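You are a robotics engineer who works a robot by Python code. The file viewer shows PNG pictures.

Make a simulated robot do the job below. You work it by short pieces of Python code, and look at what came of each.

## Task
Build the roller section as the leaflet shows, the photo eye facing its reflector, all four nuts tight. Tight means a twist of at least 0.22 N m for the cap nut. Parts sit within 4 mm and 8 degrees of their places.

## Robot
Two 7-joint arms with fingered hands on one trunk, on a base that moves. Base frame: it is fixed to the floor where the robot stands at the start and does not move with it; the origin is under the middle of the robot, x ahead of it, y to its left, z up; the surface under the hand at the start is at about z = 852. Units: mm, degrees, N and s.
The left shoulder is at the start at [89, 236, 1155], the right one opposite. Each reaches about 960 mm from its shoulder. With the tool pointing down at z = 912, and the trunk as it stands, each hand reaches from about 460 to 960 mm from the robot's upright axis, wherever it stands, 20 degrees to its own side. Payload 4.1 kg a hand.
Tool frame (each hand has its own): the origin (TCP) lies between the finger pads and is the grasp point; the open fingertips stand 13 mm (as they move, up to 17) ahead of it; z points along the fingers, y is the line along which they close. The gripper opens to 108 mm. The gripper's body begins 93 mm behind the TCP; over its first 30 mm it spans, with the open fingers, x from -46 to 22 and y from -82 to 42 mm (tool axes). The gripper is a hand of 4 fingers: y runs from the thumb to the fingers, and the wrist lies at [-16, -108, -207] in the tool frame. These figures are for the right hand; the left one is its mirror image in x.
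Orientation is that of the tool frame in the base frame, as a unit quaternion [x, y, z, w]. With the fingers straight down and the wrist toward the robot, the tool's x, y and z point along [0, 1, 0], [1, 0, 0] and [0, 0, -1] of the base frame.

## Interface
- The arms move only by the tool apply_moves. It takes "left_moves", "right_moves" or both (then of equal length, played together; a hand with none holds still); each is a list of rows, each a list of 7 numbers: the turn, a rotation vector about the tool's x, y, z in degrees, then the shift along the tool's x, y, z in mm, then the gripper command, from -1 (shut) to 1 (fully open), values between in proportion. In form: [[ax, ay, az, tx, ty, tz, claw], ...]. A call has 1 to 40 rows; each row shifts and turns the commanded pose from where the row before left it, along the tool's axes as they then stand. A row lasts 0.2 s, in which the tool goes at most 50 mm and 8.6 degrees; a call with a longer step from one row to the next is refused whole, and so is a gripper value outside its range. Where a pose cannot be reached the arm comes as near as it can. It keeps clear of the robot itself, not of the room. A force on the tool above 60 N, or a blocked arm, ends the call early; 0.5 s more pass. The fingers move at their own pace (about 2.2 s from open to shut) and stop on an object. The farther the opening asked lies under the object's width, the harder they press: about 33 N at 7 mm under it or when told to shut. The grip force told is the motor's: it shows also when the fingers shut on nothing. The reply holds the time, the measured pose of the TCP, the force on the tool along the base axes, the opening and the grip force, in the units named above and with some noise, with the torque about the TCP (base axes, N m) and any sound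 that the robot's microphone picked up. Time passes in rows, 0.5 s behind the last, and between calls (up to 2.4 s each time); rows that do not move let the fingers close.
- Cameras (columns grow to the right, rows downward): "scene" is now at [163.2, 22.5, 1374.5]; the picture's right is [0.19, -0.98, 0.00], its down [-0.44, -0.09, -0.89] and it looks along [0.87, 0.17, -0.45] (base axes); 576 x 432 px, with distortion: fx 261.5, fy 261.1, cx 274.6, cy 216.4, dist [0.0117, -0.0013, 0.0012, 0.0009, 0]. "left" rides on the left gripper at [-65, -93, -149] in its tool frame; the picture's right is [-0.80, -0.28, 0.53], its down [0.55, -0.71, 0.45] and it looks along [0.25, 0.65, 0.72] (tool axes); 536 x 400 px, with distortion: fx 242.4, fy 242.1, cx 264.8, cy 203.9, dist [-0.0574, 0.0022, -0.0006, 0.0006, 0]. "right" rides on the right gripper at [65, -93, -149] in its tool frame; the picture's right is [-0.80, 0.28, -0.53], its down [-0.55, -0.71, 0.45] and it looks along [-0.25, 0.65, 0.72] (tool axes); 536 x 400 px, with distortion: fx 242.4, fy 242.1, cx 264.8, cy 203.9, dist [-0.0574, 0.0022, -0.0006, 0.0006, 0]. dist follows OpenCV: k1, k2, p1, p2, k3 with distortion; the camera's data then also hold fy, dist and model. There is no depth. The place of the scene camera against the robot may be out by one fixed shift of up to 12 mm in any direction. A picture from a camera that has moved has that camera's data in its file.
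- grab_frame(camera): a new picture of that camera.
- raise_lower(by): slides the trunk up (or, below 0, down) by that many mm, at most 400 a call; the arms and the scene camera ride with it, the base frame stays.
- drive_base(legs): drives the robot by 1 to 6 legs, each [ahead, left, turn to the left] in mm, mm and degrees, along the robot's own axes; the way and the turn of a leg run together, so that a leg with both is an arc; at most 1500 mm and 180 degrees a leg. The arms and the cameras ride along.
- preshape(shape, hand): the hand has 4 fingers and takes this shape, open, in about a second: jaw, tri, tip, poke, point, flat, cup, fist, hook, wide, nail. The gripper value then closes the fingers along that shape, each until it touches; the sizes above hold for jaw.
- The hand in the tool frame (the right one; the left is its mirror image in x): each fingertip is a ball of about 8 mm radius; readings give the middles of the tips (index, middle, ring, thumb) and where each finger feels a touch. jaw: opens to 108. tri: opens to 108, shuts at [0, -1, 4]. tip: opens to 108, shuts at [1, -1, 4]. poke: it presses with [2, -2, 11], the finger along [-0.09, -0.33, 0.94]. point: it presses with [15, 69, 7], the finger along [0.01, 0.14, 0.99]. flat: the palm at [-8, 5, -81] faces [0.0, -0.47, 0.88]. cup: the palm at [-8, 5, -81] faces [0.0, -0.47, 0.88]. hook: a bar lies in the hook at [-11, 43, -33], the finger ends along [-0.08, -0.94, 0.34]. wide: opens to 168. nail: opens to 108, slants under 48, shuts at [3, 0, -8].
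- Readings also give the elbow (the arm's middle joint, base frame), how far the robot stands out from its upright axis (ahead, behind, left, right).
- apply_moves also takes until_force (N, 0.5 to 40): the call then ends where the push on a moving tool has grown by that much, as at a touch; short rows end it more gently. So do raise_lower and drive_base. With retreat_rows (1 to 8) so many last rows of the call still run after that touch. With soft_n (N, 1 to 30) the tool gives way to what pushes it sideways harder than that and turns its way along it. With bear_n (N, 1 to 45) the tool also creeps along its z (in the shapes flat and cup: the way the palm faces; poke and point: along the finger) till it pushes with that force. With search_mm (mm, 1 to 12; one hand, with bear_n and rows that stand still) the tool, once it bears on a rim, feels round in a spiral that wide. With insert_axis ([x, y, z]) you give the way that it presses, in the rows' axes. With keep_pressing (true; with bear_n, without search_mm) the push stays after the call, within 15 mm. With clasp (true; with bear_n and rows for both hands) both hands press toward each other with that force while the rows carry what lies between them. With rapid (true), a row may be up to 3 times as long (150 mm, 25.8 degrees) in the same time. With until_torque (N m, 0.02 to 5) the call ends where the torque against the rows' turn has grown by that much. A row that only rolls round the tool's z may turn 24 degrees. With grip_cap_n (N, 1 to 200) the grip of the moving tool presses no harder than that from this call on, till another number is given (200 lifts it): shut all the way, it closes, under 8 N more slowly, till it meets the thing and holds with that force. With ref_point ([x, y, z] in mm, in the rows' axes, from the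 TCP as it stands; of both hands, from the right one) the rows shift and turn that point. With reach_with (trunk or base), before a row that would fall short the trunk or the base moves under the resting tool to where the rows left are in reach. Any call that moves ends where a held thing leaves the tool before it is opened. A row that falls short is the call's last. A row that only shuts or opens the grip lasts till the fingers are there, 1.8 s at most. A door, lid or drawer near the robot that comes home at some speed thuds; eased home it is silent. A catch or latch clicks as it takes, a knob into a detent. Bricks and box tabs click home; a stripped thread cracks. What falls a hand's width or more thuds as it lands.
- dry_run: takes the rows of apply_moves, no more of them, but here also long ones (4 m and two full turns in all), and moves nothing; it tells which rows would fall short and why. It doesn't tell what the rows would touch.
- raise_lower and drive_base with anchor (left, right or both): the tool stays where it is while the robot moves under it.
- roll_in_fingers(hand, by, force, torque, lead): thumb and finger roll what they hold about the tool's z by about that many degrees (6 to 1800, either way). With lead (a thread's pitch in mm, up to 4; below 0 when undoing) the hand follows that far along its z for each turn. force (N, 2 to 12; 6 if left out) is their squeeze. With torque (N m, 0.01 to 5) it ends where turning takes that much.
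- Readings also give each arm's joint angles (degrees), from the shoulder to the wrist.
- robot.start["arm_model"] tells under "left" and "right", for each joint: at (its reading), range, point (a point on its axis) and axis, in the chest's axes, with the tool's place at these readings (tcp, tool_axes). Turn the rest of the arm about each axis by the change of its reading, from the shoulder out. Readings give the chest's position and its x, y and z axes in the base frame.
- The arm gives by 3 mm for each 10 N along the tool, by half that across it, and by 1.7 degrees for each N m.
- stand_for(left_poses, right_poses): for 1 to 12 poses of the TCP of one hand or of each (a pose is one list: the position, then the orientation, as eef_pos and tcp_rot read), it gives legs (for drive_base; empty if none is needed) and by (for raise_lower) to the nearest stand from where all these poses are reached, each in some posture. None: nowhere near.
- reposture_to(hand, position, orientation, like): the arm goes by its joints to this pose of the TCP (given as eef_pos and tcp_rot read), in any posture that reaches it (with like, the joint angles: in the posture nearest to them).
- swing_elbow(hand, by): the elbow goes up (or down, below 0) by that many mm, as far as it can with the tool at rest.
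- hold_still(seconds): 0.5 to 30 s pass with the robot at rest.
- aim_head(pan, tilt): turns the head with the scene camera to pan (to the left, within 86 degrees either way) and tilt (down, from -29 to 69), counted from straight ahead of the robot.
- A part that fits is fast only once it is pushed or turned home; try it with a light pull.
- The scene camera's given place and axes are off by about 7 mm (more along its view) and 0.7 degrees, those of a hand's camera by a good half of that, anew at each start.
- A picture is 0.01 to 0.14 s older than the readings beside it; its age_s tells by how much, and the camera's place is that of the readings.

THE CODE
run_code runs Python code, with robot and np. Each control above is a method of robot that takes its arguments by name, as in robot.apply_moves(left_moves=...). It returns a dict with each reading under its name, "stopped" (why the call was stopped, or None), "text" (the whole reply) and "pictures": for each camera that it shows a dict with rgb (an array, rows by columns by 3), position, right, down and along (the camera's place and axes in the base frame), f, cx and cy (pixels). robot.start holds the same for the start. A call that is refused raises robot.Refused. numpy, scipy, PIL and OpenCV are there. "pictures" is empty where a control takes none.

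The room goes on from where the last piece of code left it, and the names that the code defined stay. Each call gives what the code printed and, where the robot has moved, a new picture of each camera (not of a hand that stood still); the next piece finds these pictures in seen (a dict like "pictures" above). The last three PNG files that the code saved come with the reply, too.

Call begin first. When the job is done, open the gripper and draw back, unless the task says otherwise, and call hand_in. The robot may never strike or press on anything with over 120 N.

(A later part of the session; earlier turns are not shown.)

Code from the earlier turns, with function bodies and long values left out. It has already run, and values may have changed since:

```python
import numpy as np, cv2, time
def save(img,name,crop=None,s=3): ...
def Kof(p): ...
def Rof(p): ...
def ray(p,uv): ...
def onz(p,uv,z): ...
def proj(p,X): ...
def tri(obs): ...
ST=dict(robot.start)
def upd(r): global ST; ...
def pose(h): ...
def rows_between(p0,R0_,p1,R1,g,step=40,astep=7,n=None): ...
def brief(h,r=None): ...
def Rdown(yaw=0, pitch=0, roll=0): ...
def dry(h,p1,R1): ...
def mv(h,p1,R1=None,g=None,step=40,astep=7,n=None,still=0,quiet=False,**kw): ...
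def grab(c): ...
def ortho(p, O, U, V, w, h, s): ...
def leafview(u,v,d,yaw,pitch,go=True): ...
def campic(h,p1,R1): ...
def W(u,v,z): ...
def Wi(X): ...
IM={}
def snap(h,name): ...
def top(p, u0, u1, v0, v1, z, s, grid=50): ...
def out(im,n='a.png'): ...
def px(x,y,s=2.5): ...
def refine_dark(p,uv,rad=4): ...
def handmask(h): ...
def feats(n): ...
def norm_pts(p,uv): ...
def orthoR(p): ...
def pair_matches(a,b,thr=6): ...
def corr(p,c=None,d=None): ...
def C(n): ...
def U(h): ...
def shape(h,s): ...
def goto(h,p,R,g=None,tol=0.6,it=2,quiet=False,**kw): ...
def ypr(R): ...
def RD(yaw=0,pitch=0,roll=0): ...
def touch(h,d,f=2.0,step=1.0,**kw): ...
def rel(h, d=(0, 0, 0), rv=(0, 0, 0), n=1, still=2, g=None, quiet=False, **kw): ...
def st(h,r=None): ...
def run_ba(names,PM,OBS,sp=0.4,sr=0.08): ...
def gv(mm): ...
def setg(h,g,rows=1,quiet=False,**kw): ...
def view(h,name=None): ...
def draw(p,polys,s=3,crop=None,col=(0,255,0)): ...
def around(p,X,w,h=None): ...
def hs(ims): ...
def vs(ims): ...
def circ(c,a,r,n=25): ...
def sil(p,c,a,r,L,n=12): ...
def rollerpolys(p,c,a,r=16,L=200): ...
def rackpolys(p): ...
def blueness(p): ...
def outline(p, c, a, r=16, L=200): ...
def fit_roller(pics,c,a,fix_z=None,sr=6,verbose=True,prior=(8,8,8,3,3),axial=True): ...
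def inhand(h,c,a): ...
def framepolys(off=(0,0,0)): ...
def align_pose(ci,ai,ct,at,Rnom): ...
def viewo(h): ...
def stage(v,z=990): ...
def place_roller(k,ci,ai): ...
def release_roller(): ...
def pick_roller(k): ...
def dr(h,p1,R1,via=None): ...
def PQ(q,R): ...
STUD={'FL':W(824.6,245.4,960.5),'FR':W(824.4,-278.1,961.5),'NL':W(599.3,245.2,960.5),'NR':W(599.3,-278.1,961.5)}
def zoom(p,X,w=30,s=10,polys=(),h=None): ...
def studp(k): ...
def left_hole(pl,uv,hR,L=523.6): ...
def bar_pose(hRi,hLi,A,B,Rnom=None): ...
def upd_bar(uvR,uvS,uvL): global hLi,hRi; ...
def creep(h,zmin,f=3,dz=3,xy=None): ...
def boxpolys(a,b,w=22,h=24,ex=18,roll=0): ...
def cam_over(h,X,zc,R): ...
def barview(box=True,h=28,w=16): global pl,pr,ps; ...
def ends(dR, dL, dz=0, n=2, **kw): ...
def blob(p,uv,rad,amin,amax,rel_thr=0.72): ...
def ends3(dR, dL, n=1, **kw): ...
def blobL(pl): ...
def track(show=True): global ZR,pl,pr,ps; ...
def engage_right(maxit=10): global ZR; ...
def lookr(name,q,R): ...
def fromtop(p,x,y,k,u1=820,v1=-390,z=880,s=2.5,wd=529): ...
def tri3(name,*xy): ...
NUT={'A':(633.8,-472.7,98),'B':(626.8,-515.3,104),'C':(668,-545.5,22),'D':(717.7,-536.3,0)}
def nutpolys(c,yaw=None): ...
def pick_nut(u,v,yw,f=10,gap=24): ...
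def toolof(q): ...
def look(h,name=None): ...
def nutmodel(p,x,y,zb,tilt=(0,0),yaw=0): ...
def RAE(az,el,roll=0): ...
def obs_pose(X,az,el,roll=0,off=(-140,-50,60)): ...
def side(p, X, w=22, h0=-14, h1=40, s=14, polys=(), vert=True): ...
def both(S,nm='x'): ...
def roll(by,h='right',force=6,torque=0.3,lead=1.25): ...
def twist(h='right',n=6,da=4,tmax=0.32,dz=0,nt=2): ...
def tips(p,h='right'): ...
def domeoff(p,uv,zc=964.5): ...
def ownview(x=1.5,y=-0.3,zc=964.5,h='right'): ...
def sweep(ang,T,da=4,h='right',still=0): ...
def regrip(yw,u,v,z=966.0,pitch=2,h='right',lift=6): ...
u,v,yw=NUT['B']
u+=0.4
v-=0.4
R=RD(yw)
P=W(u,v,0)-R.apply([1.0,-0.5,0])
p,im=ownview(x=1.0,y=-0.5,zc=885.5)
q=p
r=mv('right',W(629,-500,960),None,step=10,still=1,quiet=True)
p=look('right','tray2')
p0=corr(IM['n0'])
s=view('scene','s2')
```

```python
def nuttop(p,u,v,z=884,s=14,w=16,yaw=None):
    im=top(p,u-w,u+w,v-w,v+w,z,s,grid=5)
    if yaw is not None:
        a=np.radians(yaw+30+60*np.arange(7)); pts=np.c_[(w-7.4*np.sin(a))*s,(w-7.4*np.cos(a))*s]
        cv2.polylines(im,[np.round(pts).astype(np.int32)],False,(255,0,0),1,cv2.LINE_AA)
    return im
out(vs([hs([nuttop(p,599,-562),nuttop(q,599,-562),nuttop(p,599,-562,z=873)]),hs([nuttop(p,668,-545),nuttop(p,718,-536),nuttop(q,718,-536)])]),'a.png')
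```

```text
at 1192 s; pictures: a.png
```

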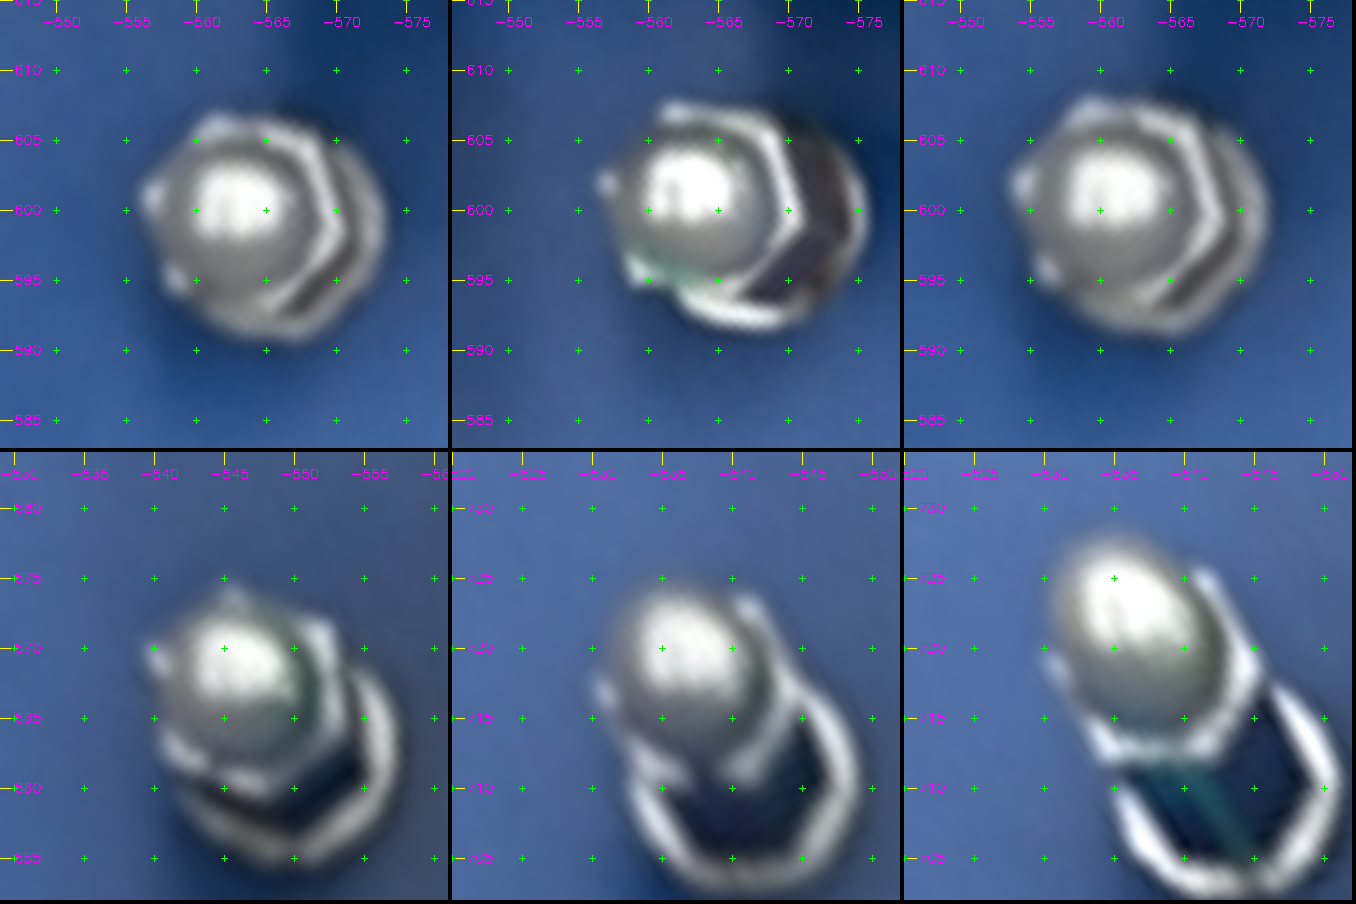

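```python
u,v,yw=600.0,-563.5,99
R=RD(yw); P=W(u,v,0)-R.apply([1.0,-0.5,0])
setg('right',gv(23),rows=1,quiet=True)
r=mv('right',P+[0,0,950],R,step=12,astep=3,still=4,quiet=True); st('right',r); print(ST['right_joint angles'])
r=mv('right',P+[0,0,910],R,step=4,still=3,until_force=2,quiet=True); st('right',r); print(ST['right_joint angles'])
p,im=ownview(x=1.0,y=-0.5,zc=885.5)
out(im,'a.png')
```

```text
R t 1194.6 uvz [ 599.7 -562.9  949.5] ypr [99.02, 0.21, -0.15] F [-0.1 -0.3  0.2] T [0.0, 0.01, 0.01] gap 24.1 gf 0.0  ['right_mean force: [-0.17, -0.29, -0.02]']
[90.7, 94.2, -101.3, 91.2, 145.4, -77.5, -97.8]
R t 1197.4 uvz [ 600.6 -562.7  909.1] ypr [99.02, -0.11, 0.02] F [ 0.1 -0.1  0.2] T [-0.01, 0.02, -0.02] gap 24.1 gf 0.1  ['right_mean force: [0.14, 0.12, 0.01]']
[88.3, 92.0, -104.2, 90.8, 145.6, -73.0, -100.9]
cam TCP [ 600.9 -562.7  909. ] target px [247.6 263.7]
at 1197 s; pictures: scene, right, a.png
```

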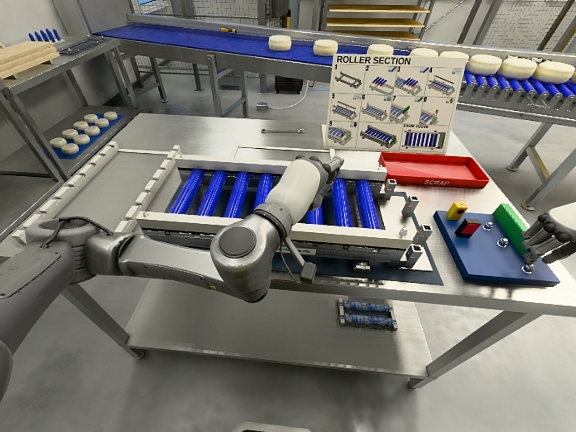

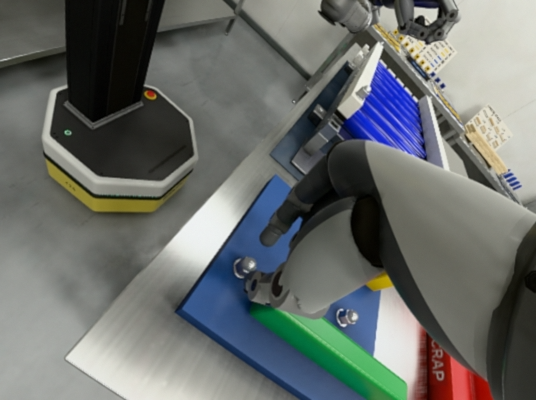

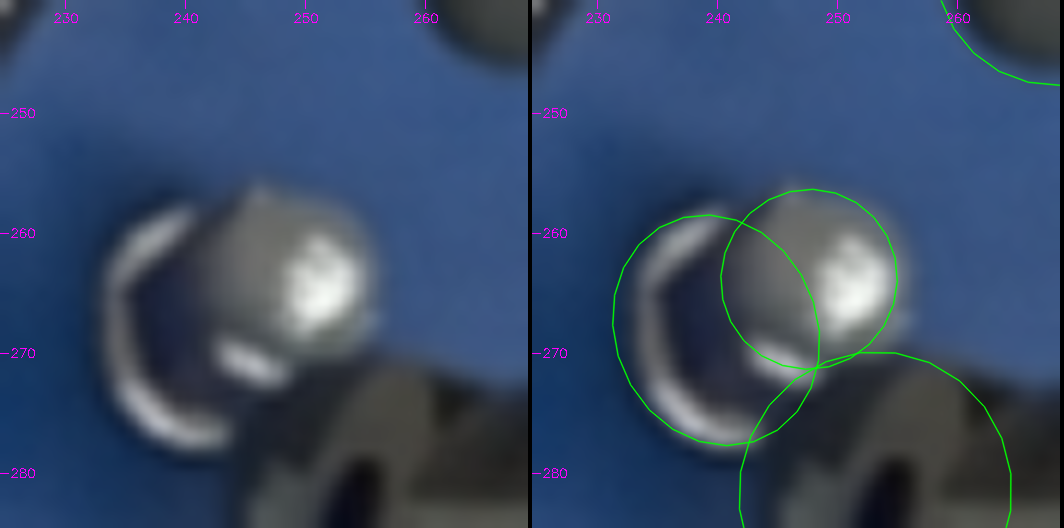

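```python
p_,R_=pose('right'); P=(p_+R_.apply([-0.6,0.3,0]))*[1,1,0]
r=mv('right',P+[0,0,895],R,step=2,still=2,until_force=2,quiet=True); st('right',r)
if not r['stopped']:
    r=mv('right',P+[0,0,887],R,step=1.5,still=2,until_force=2,quiet=True); st('right',r)
p,im=ownview(x=1.0,y=-0.5,zc=885.5)
out(im,'a.png')
```

```text
R t 1199.6 uvz [ 602.8 -562.   894.1] ypr [99.02, -0.11, 0.02] F [-0.1 -0.1  0.1] T [-0.02, 0.0, 0.01] gap 24.1 gf 0.1  ['right_mean force: [0.09, -0.46, 0.04]']
R t 1201.2 uvz [ 601.4 -563.4  888.5] ypr [99.02, -0.11, 0.02] F [-0.4 -0.2  0.4] T [-0.01, -0.01, 0.0] gap 24.1 gf 0.0  ['right_mean force: [-0.55, 0.09, 0.05]']
cam TCP [ 599.5 -563.6  887.9] target px [261.1 256.3]
at 1201 s; pictures: scene, right, a.png
```

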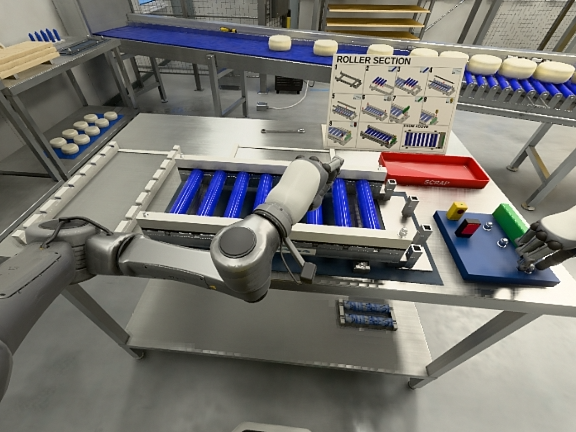

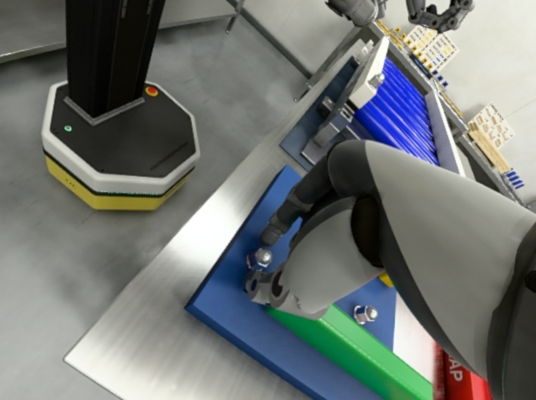

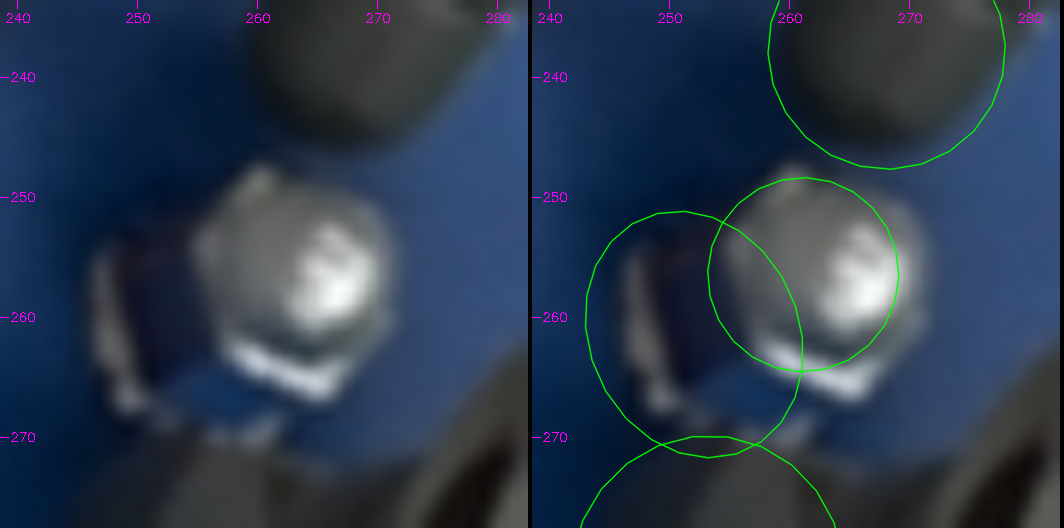

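```python
p_,R_=pose('right')
r=mv('right',p_+R_.apply([-1.3,0.8,1.0]),None,n=2,still=2,quiet=True); st('right',r)
r=setg('right',-1,rows=5,grip_cap_n=10)
r=rel('right',(0,0,12),n=4,still=1)
p=look('right'); X=p['t']+p['Rt'].apply([0,0,8])
out(hs([zoom(p,X,24,12),zoom(p,X,24,12,nutmodel(p,0,-0.5,15))]),'a.png')
```

```text
R t 1202.1 uvz [ 601.  -560.9  886.8] ypr [99.02, -0.11, 0.02] F [ 0.1 -0.3  0.1] T [0.01, -0.0, -0.04] gap 24.1 gf 0.1  ['right_mean force: [0.05, -0.19, 0.27]']
R t 1204.4 uvz [ 601.  -560.9  886.7] ypr [99.02, -0.11, 0.02] F [-0.4  0.2  0.8] T [0.04, 0.01, 0.01] gap 10.0 gf 10.2  ['right_mean force: [0.19, -0.08, 0.07]', 'right_touch: [[1.4, 6.1, 4.3], -, -, [1.0, -7.8, 3.1]]']
[[0.7, 10.2, 3.9], [-8.7, -3.1, -63.6], [-27.5, -5.3, -71.0], [0.4, -14.7, 2.8]]
R t 1206.1 uvz [ 601.5 -562.3  899.1] ypr [99.02, -0.11, 0.02] F [0.5 0.3 0.3] T [0.02, 0.01, 0.0] gap 10.0 gf 9.6  ['right_touch: [[0.7, 5.7, 4.5], -, -, [0.4, -8.3, 3.0]]']
at 1206 s; pictures: scene, right, a.png
```

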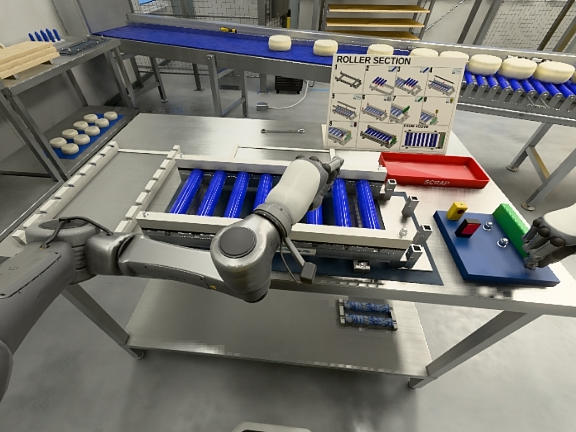

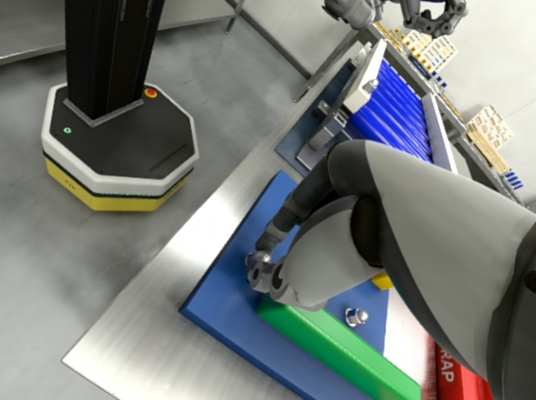

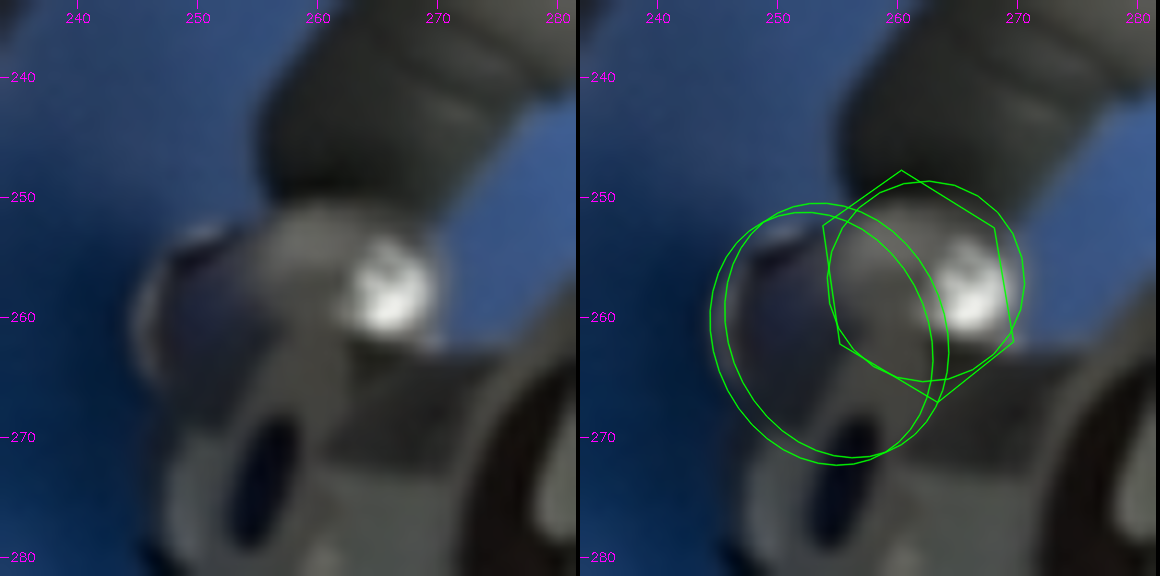

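```python
mv('right',W(600,-560,1010),None,step=15,quiet=True)
S=STUD['FR']
dr('right',W(825.5,-278.6,985),RD(20),via=W(750,-400,1010))
P,R=obs_pose(S,-40,38)
print(Wi(P),Wi(P+R.apply([-65,-93,-149])),Wi(P+R.apply([16,-108,-207])))
rel('left',(0,20,90),n=4,still=0)
r=upd(robot.swing_elbow(hand='left',by=100)); print(Wi(ST['left_elbow']))
dr('left',P,R,via=P+[0,0,90])
r=mv('left',P+[0,0,90],R,step=25,astep=5,still=1,quiet=True); st('left',r); print(Wi(ST['left_elbow']),ST['left_joint angles'])
```

```text
right [ 825.5 -278.6  985. ] every row is in reach
[ 901.8 -160.2 1037.8] [ 726.2  -97.8 1056.3] [ 736.1   -0.4 1080.2]
L t 1210.2 uvz [ 644.6 -104.7 1124.2] ypr [-29.81, 59.64, -0.21] F [ 0.4 -0.1  0.3] T [0.04, -0.01, -0.06] gap 0.1 gf 0.1  
[ 526.2  353.9 1135.7]
left [ 901.8 -160.2 1037.8] every row is in reach
L t 1214.4 uvz [ 901.6 -159.5 1127.2] ypr [-40.08, 51.69, 0.08] F [ 0.2 -0.1  0.7] T [-0.0, -0.03, -0.01] gap 0.1 gf 0.2  
[ 553.7  286.6 1154.8] [82.7, 37.9, -79.3, 82.3, -17.1, -21.3, 109.1]
at 1214 s; pictures: scene, right, left
```

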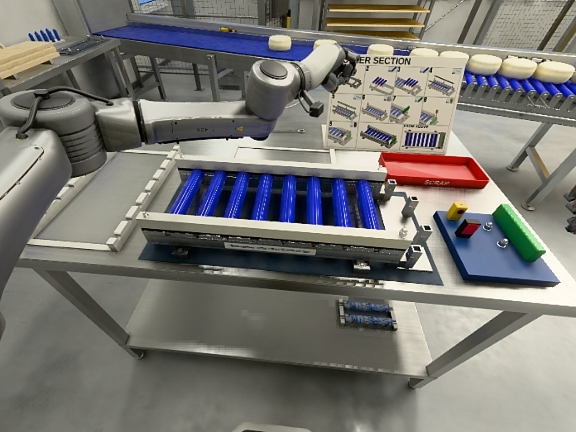

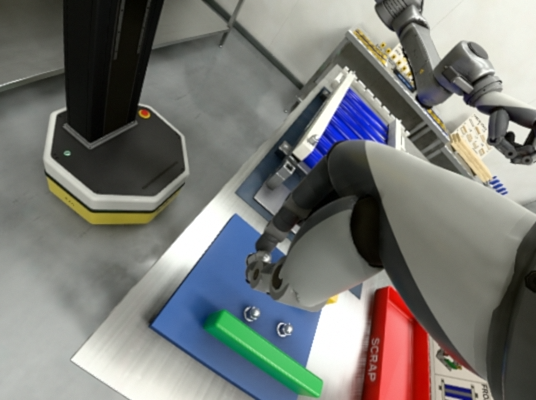

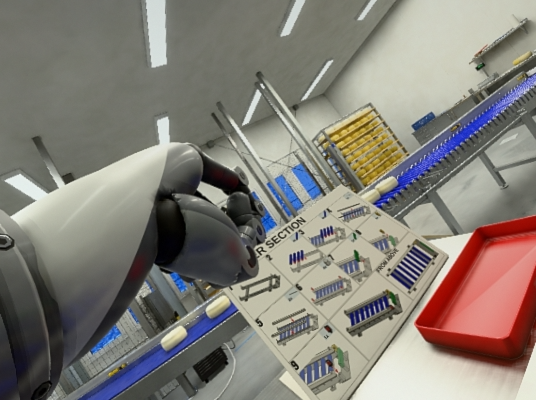

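```python
r=mv('left',P+W(0,8,0),R,step=15,still=1,quiet=True); st('left',r); print(Wi(ST['left_elbow']))
R=RD(20); PR=W(825.5,-278.6,0)-R.apply([-0.3,-1.3,0])
mv('right',W(720,-420,1020),RD(45),step=25,astep=5,quiet=True)
mv('right',PR+[0,0,1015],R,step=20,astep=4,still=2,quiet=True)
r=mv('right',PR+[0,0,998],R,step=5,still=3,quiet=True); st('right',r)
print(ST['right_joint angles'],ST["right joints allow a turn about the tool's z of"],Wi(ST['right_elbow']))
l=look('left'); p=look('right'); print(Wi(p['t']))
out(hs([side(l,S,h1=44,s=12),side(p,S,h0=-24,h1=34,s=12)]),'a.png')
```

```text
L t 1217.0 uvz [ 902.4 -152.8 1038.6] ypr [-40.2, 52.28, 0.1] F [0.2 0.1 0.5] T [-0.02, -0.01, -0.02] gap 0.1 gf 0.0  
[ 543.4  284.3 1065. ]
R t 1224.7 uvz [ 826.8 -278.5  996.1] ypr [19.86, -0.04, -0.16] F [0.8 1.  1.2] T [0.03, 0.03, 0.0] gap 10.6 gf 10.1  ['right_mean force: [0.09, 0.08, -0.16]', 'right_touch: [[1.1, 5.7, 3.9], -, -, [1.1, -8.2, 3.3]]']
[113.5, 62.4, -123.6, 105.4, 77.0, -28.3, 56.6] [160.0, -10.0] [ 454.8 -501.9 1342.2]
[ 826.3 -279.5  995.7]
side right dir (u,v): [-0.88, -0.48]
side right dir (u,v): [-0.28, -0.96]
at 1225 s; pictures: scene, right, left, a.png
```

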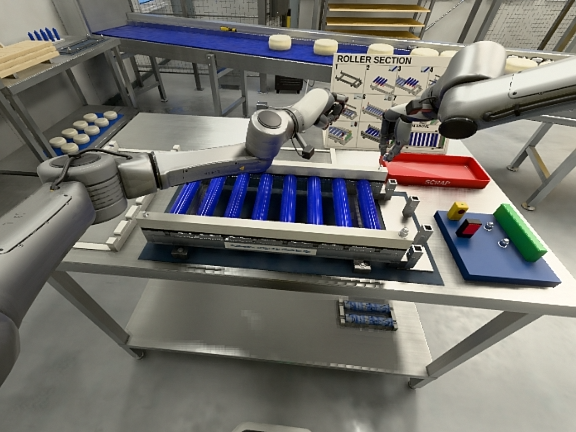

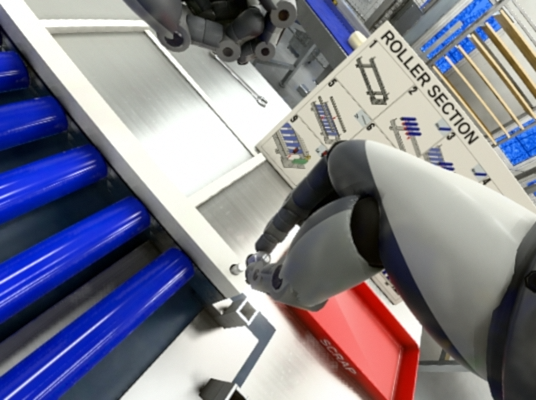

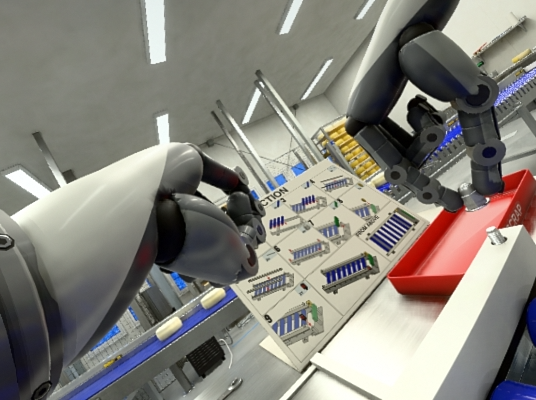

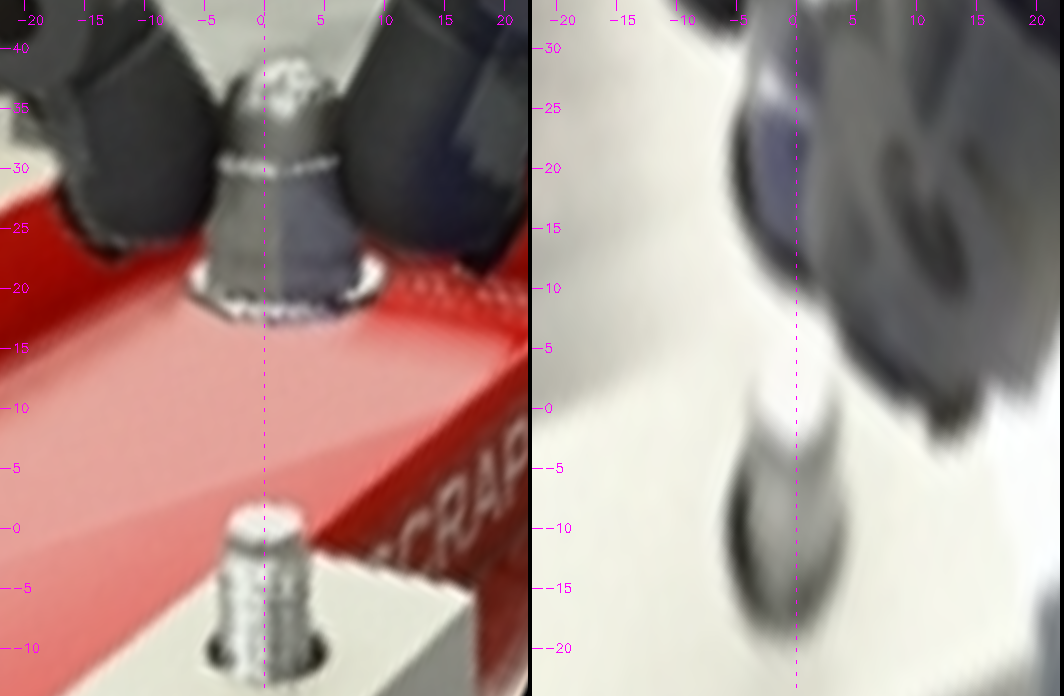

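```python
r=upd(robot.swing_elbow(hand='right',by=-130)); st('right',r)
print(ST['right_joint angles'],ST["right joints allow a turn about the tool's z of"],Wi(ST['right_elbow']))
r=mv('right',W(827.2,-275.9,984),R,step=3,still=3,quiet=True); st('right',r)
print(ST['right_joint angles'],ST["right joints allow a turn about the tool's z of"],Wi(ST['right_elbow']))
l=look('left'); p=look('right'); print(Wi(p['t']))
out(hs([side(l,S,h1=34,s=13),side(p,S,h0=-24,h1=24,s=13)]),'a.png')
```

```text
R t 1226.2 uvz [ 826.4 -278.2  996.5] ypr [19.86, -0.04, -0.16] F [-0.5  0.7 -0.7] T [0.02, 0.01, 0.0] gap 10.5 gf 9.5  ['right_touch: [[0.3, 5.2, 4.0], -, -, [1.1, -8.6, 3.3]]']
[83.5, 65.8, -78.9, 105.4, 70.6, -54.5, 46.3] [160.0, -10.0] [ 466.6 -553.8 1214.2]
R t 1228.3 uvz [ 829.2 -276.6  984.7] ypr [19.86, -0.04, -0.16] F [ 0.1 -0.5  0.3] T [0.01, -0.0, 0.01] gap 10.4 gf 10.0  ['right_mean force: [-0.25, -0.01, 0.08]', 'right_touch: [[0.5, 4.9, 3.8], -, -, [1.9, -7.4, 2.7]]']
[82.4, 65.1, -79.3, 105.1, 69.0, -53.7, 47.2] [160.0, -110.0] [ 464.9 -555.4 1210.5]
[ 826.3 -276.7  983.2]
side right dir (u,v): [-0.88, -0.48]
side right dir (u,v): [-0.31, -0.95]
at 1228 s; pictures: scene, right, a.png
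```

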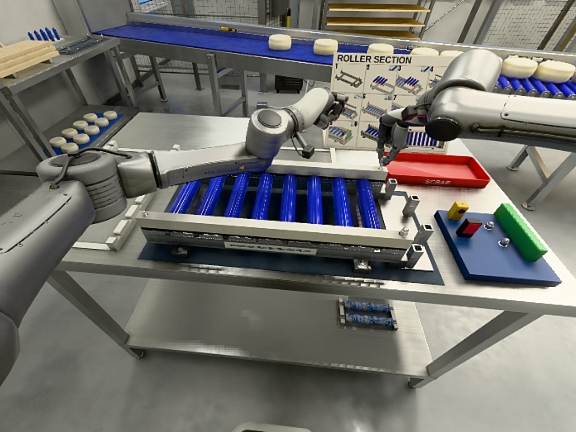

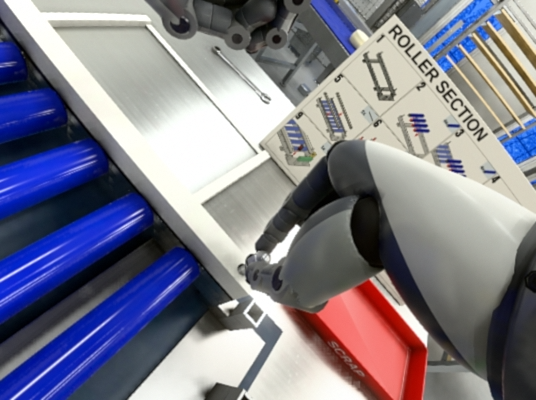

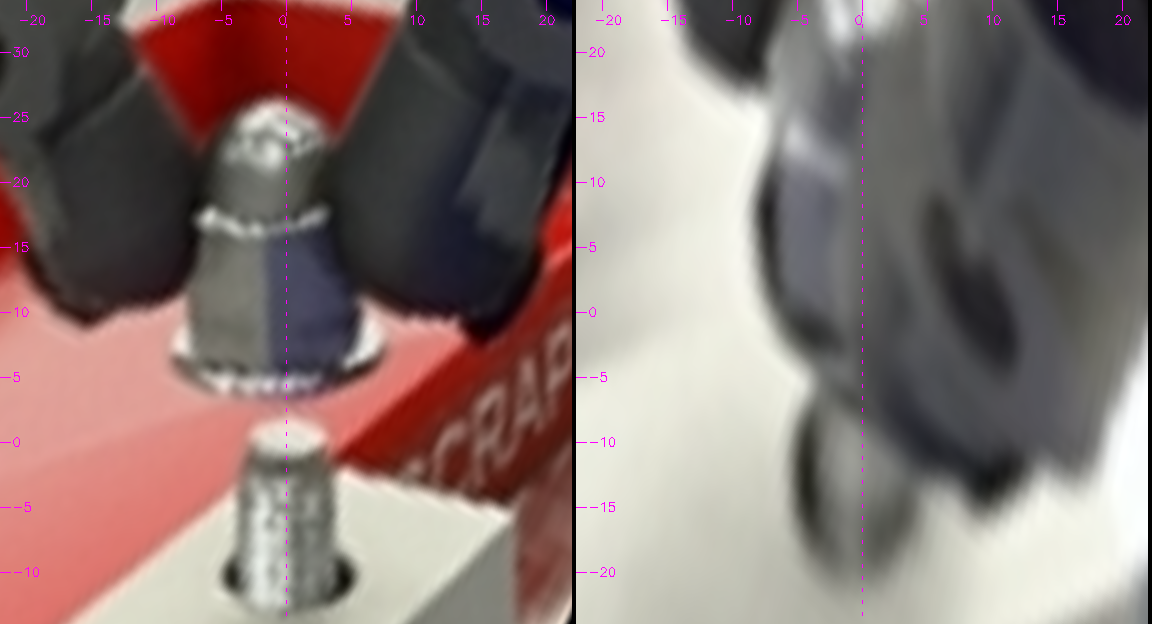

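```python
rel('right',(-0.9,0.3,-5.0),n=4,still=3)
l=look('left'); p=look('right'); print(Wi(p['t']))
out(hs([side(l,S,h1=34,s=13),side(p,S,h0=-24,h1=24,s=13)]),'a.png')
```

```text
R t 1230.2 uvz [ 827.3 -277.1  979.2] ypr [19.86, -0.04, -0.16] F [0.7 0.2 0.2] T [-0.04, 0.01, -0.02] gap 10.5 gf 10.3  ['right_mean force: [0.13, -0.08, 0.05]', 'right_touch: [[1.1, 5.1, 4.4], -, -, [0.8, -7.6, 3.0]]']
[ 825.6 -276.5  978.2]
side right dir (u,v): [-0.88, -0.48]
side right dir (u,v): [-0.31, -0.95]
at 1230 s; pictures: scene, right, a.png
```

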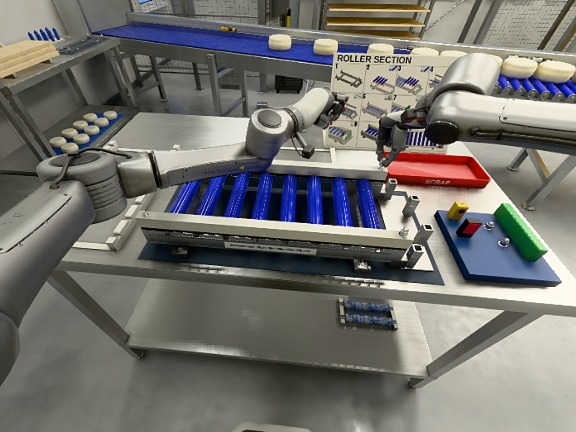

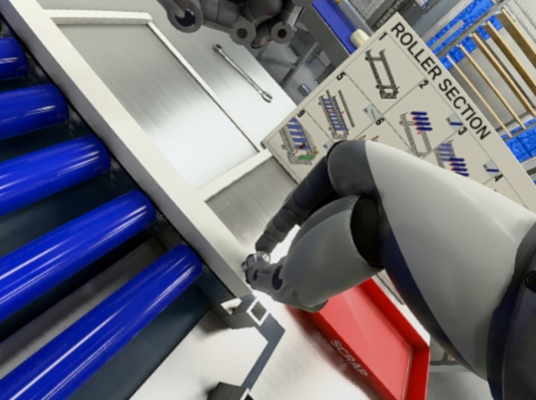

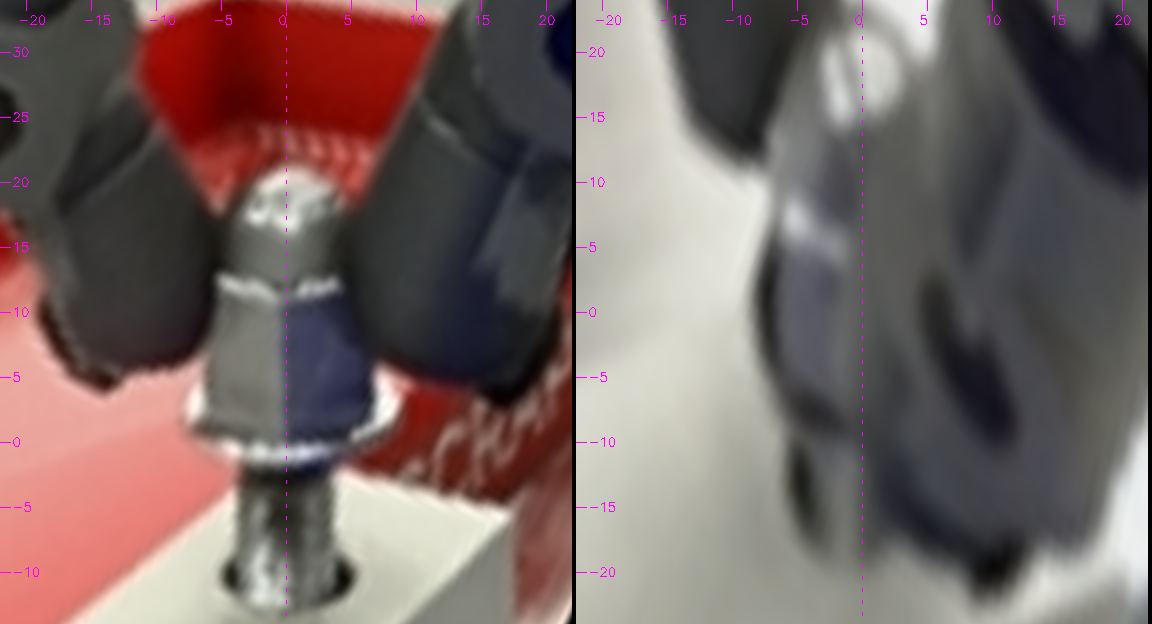

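```python
def seat(h='right',zmin=969.5,dz=1.5,d0=(0,0)):
    d0=np.array(d0,float)
    for i in range(10):
        F=Wi(ST[h+'_mean force']); lat=np.where(np.abs(F[:2])>0.6,np.clip(F[:2]*0.4,-.6,.6),0)+d0; d0*=0
        r=rel(h,(lat[0],lat[1],-dz),n=2,still=3,quiet=True); F=Wi(ST[h+'_mean force']); print(U(h),F,end=' | ')
        if F[2]>1.2 or U(h)[2]<zmin or r['stopped']: break
    print(); st(h,r)
seat(d0=(0.25,0.1))
l=look('left'); p=look('right'); print(Wi(p['t']))
out(hs([side(l,S,h1=34,s=13),side(p,S,h0=-24,h1=24,s=13)]),'a.png')
```

```text
[ 826.6 -276.1  976.8] [ 0.3  0.2 -0. ] | [ 827.6 -275.4  977.4] [-0.1 -0.3  0.1] | [ 827.7 -275.5  977.2] [ 0.3 -0.1 -0.3] | [ 828.  -274.9  974.7] [ 0.  -0.6 -0.1] | [ 827.6 -276.   973.1] [-0.8 -0.8 -0.3] | [ 826.2 -277.6  972.1] [ 2.  -1.   2.5] | 
R t 1239.2 uvz [ 826.2 -277.6  972.1] ypr [19.86, 0.12, -0.2] F [ 2.2 -0.7  3.3] T [0.03, -0.01, 0.03] gap 9.5 gf 10.0  ['right_mean force: [2.17, -0.68, 2.47]', 'right_touch: [[0.5, 5.1, 3.7], -, -, [0.6, -8.4, 2.7]]']
[ 824.6 -277.   972.5]
side right dir (u,v): [-0.88, -0.48]
side right dir (u,v): [-0.3, -0.95]
at 1239 s; pictures: scene, right, a.png
```

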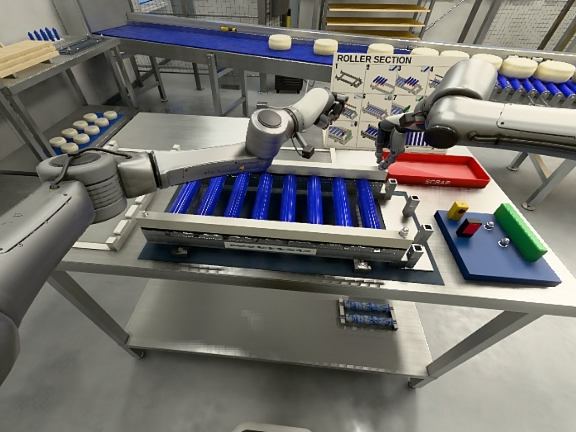

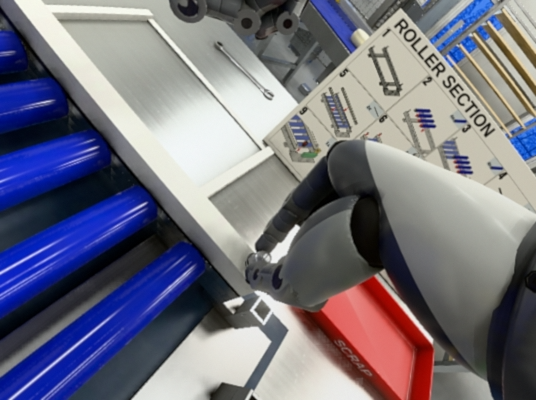

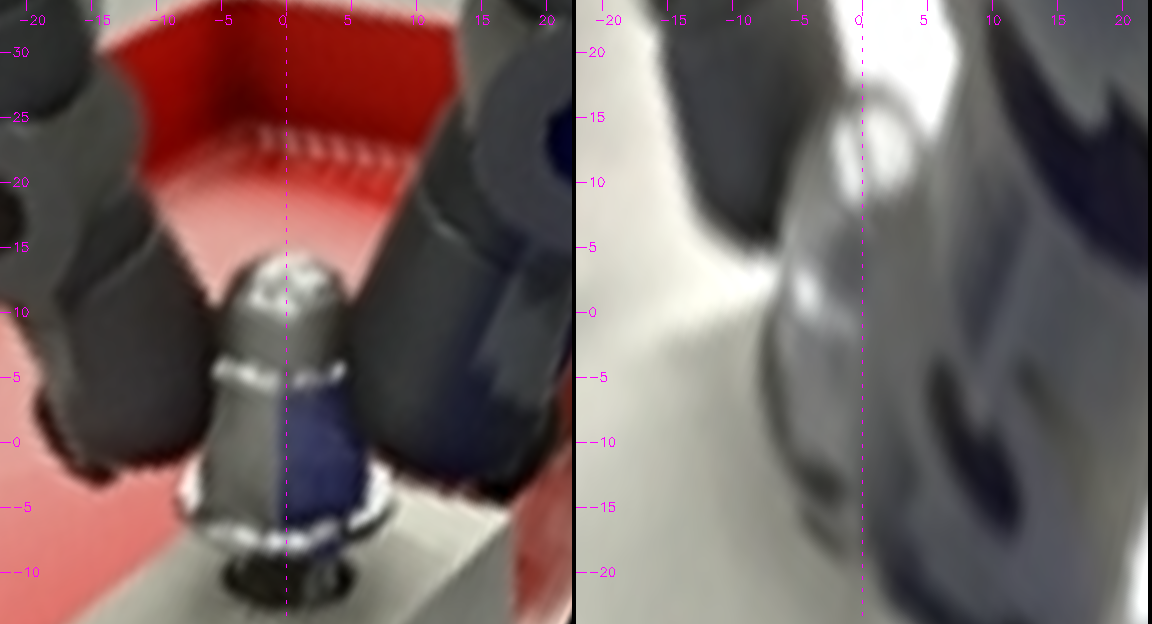

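```python
r=roll(720,force=7,torque=0.08)
l=look('left'); p=look('right'); print(Wi(p['t']))
out(hs([side(l,S,h1=34,s=13),side(p,S,h0=-24,h1=24,s=13)]),'a.png')
```

```text
R t 1300.3 uvz [ 827.4 -277.2  967.6] ypr [19.2, -0.08, 0.35] F [ 0.3 -0.1  0.1] T [-0.03, 0.01, 0.0] gap 38.4 gf 0.0  ['fingers rolled: 720.0', 'strokes: 6', 'right_mean force: [0.06, -0.03, 0.21]']
[ 826.2 -277.3  968. ]
side right dir (u,v): [-0.88, -0.48]
side right dir (u,v): [-0.3, -0.95]
at 1300 s; pictures: scene, right, a.png
```

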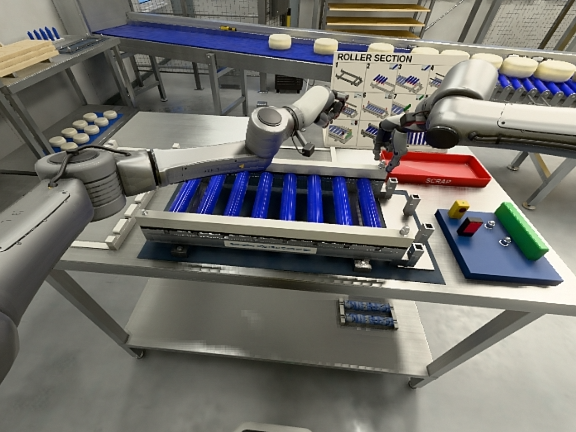

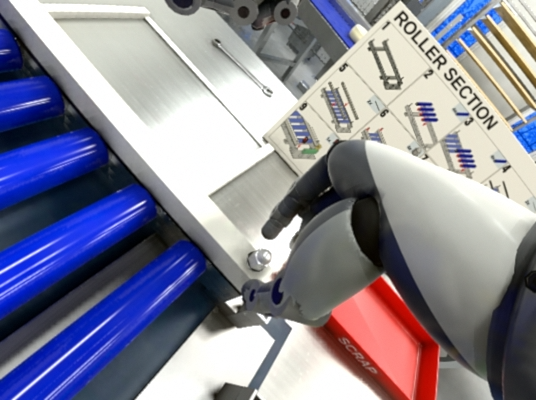

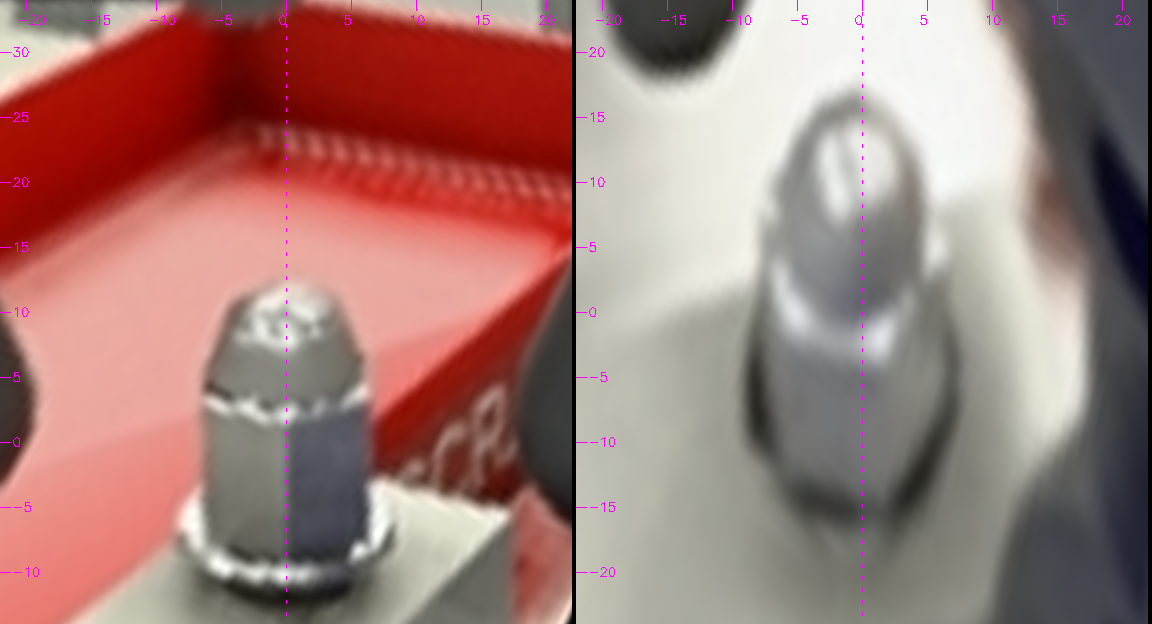

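```python
r=roll(720,force=8,torque=0.08)
l=look('left'); p=look('right'); print(Wi(p['t']))
out(hs([side(l,S,h1=34,s=13),side(p,S,h0=-24,h1=24,s=13)]),'a.png')
```

```text
R t 1358.3 uvz [ 826.4 -279.   965.8] ypr [19.55, -0.33, -0.33] F [-0.1 -0.1  0.4] T [0.02, -0.02, 0.02] gap 36.4 gf 0.0  ['fingers rolled: 720.0', 'strokes: 6', 'right_mean force: [0.31, -0.62, -0.08]']
[ 824.6 -280.3  965.4]
side right dir (u,v): [-0.88, -0.48]
side right dir (u,v): [-0.28, -0.96]
at 1358 s; pictures: scene, a.png
```

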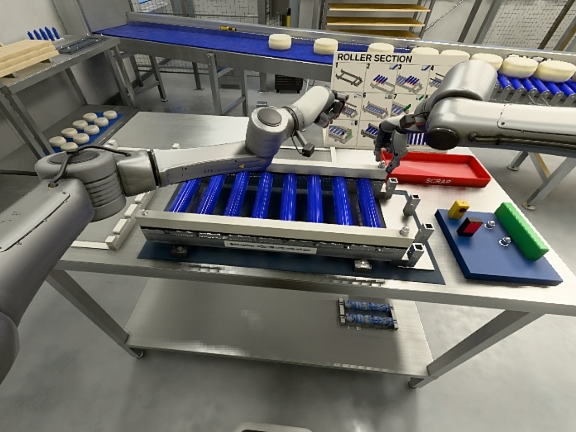

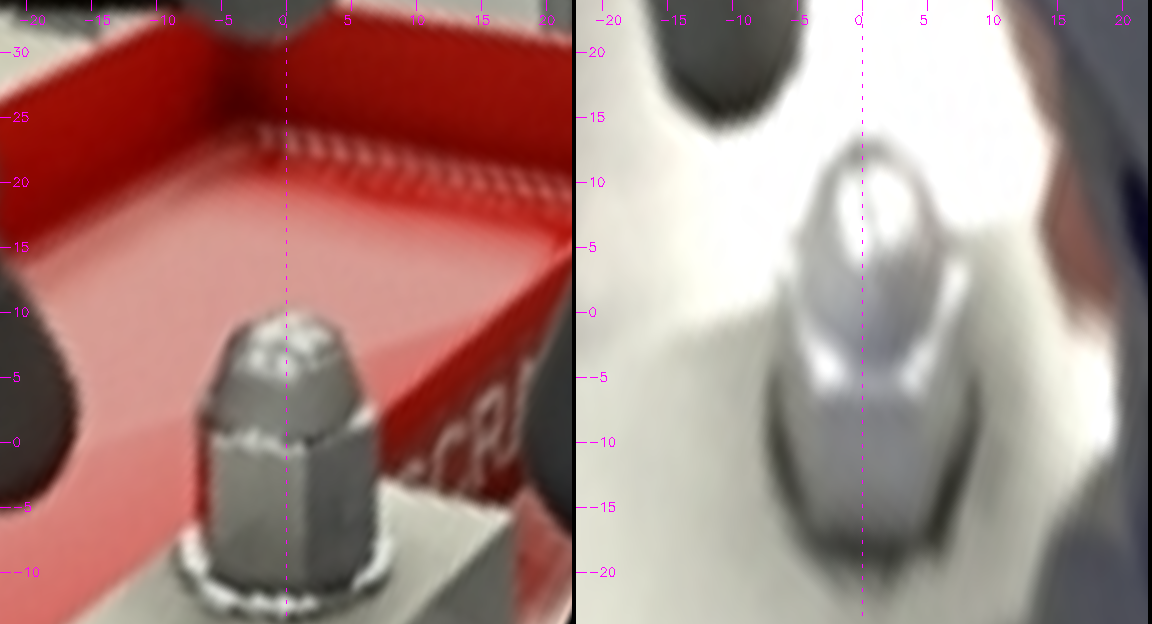

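```python
r=roll(200,force=8,torque=0.06,lead=0.5)
l=look('left'); p,im=ownview()
out(hs([im,side(l,S,h1=24,s=13)]),'a.png')
```

```text
R t 1387.2 uvz [ 824.1 -273.5  966.5] ypr [0.38, -0.29, -0.55] F [ 0.3 -0.  -0.8] T [-0.02, 0.01, 0.02] gap 19.6 gf 0.0  ['fingers rolled: 200.0', 'strokes: 4', 'right_mean force: [0.46, 0.9, 0.46]', 'right_touch: [[-2.1, 8.8, 3.6], -, -, -]']
cam TCP [ 823.8 -274.8  964.7] target px [262.3 255. ]
side right dir (u,v): [-0.88, -0.48]
at 1387 s; pictures: scene, right, a.png
```

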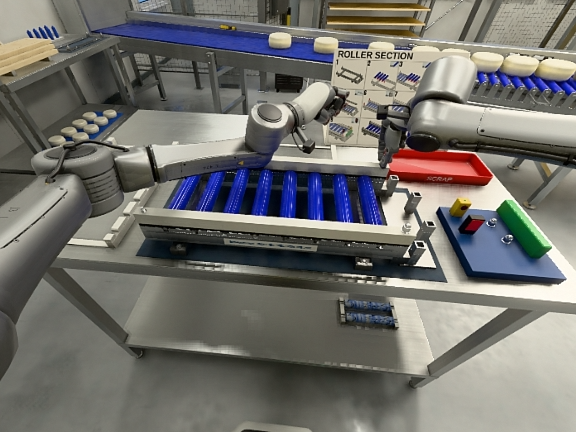

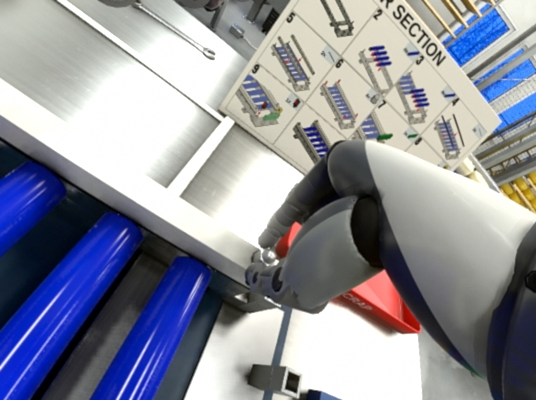

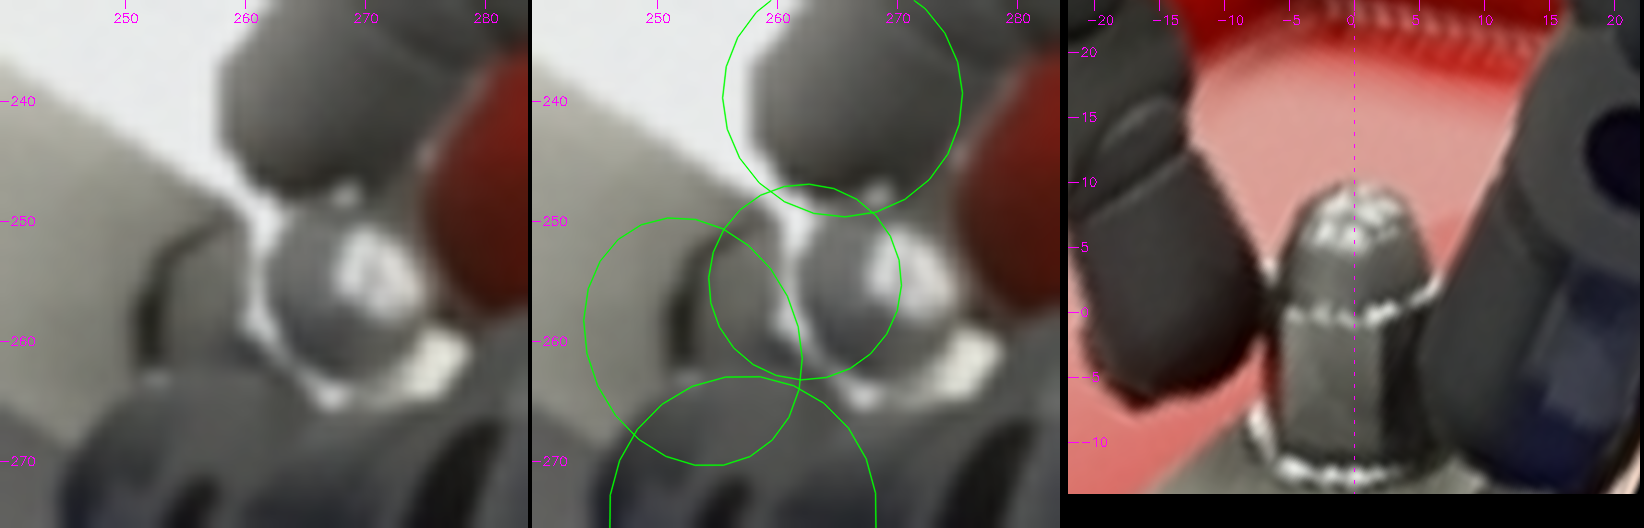

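```python
setg('right',gv(26),rows=2,quiet=True)
rel('right',(0.5,-4.5,0),n=2,still=0,quiet=True)
setg('right',gv(22),rows=1,quiet=True)
p,im=regrip(44,826,-277.6,z=966.5)
l=look('left')
out(hs([im,side(l,S,h1=24,s=13)]),'a.png')
```

```text
R t 1393.8 uvz [ 828.7 -279.   965.4] ypr [43.75, 1.88, -0.21] F [-0.1 -0.7  0. ] T [0.01, -0.03, -0.01] gap 20.0 gf 0.0  ['right_mean force: [-0.5, -0.12, -0.23]']
cam TCP [ 828.  -280.5  965.8] target px [261.5 255.3]
side right dir (u,v): [-0.88, -0.48]
at 1394 s; pictures: scene, right, a.png
```

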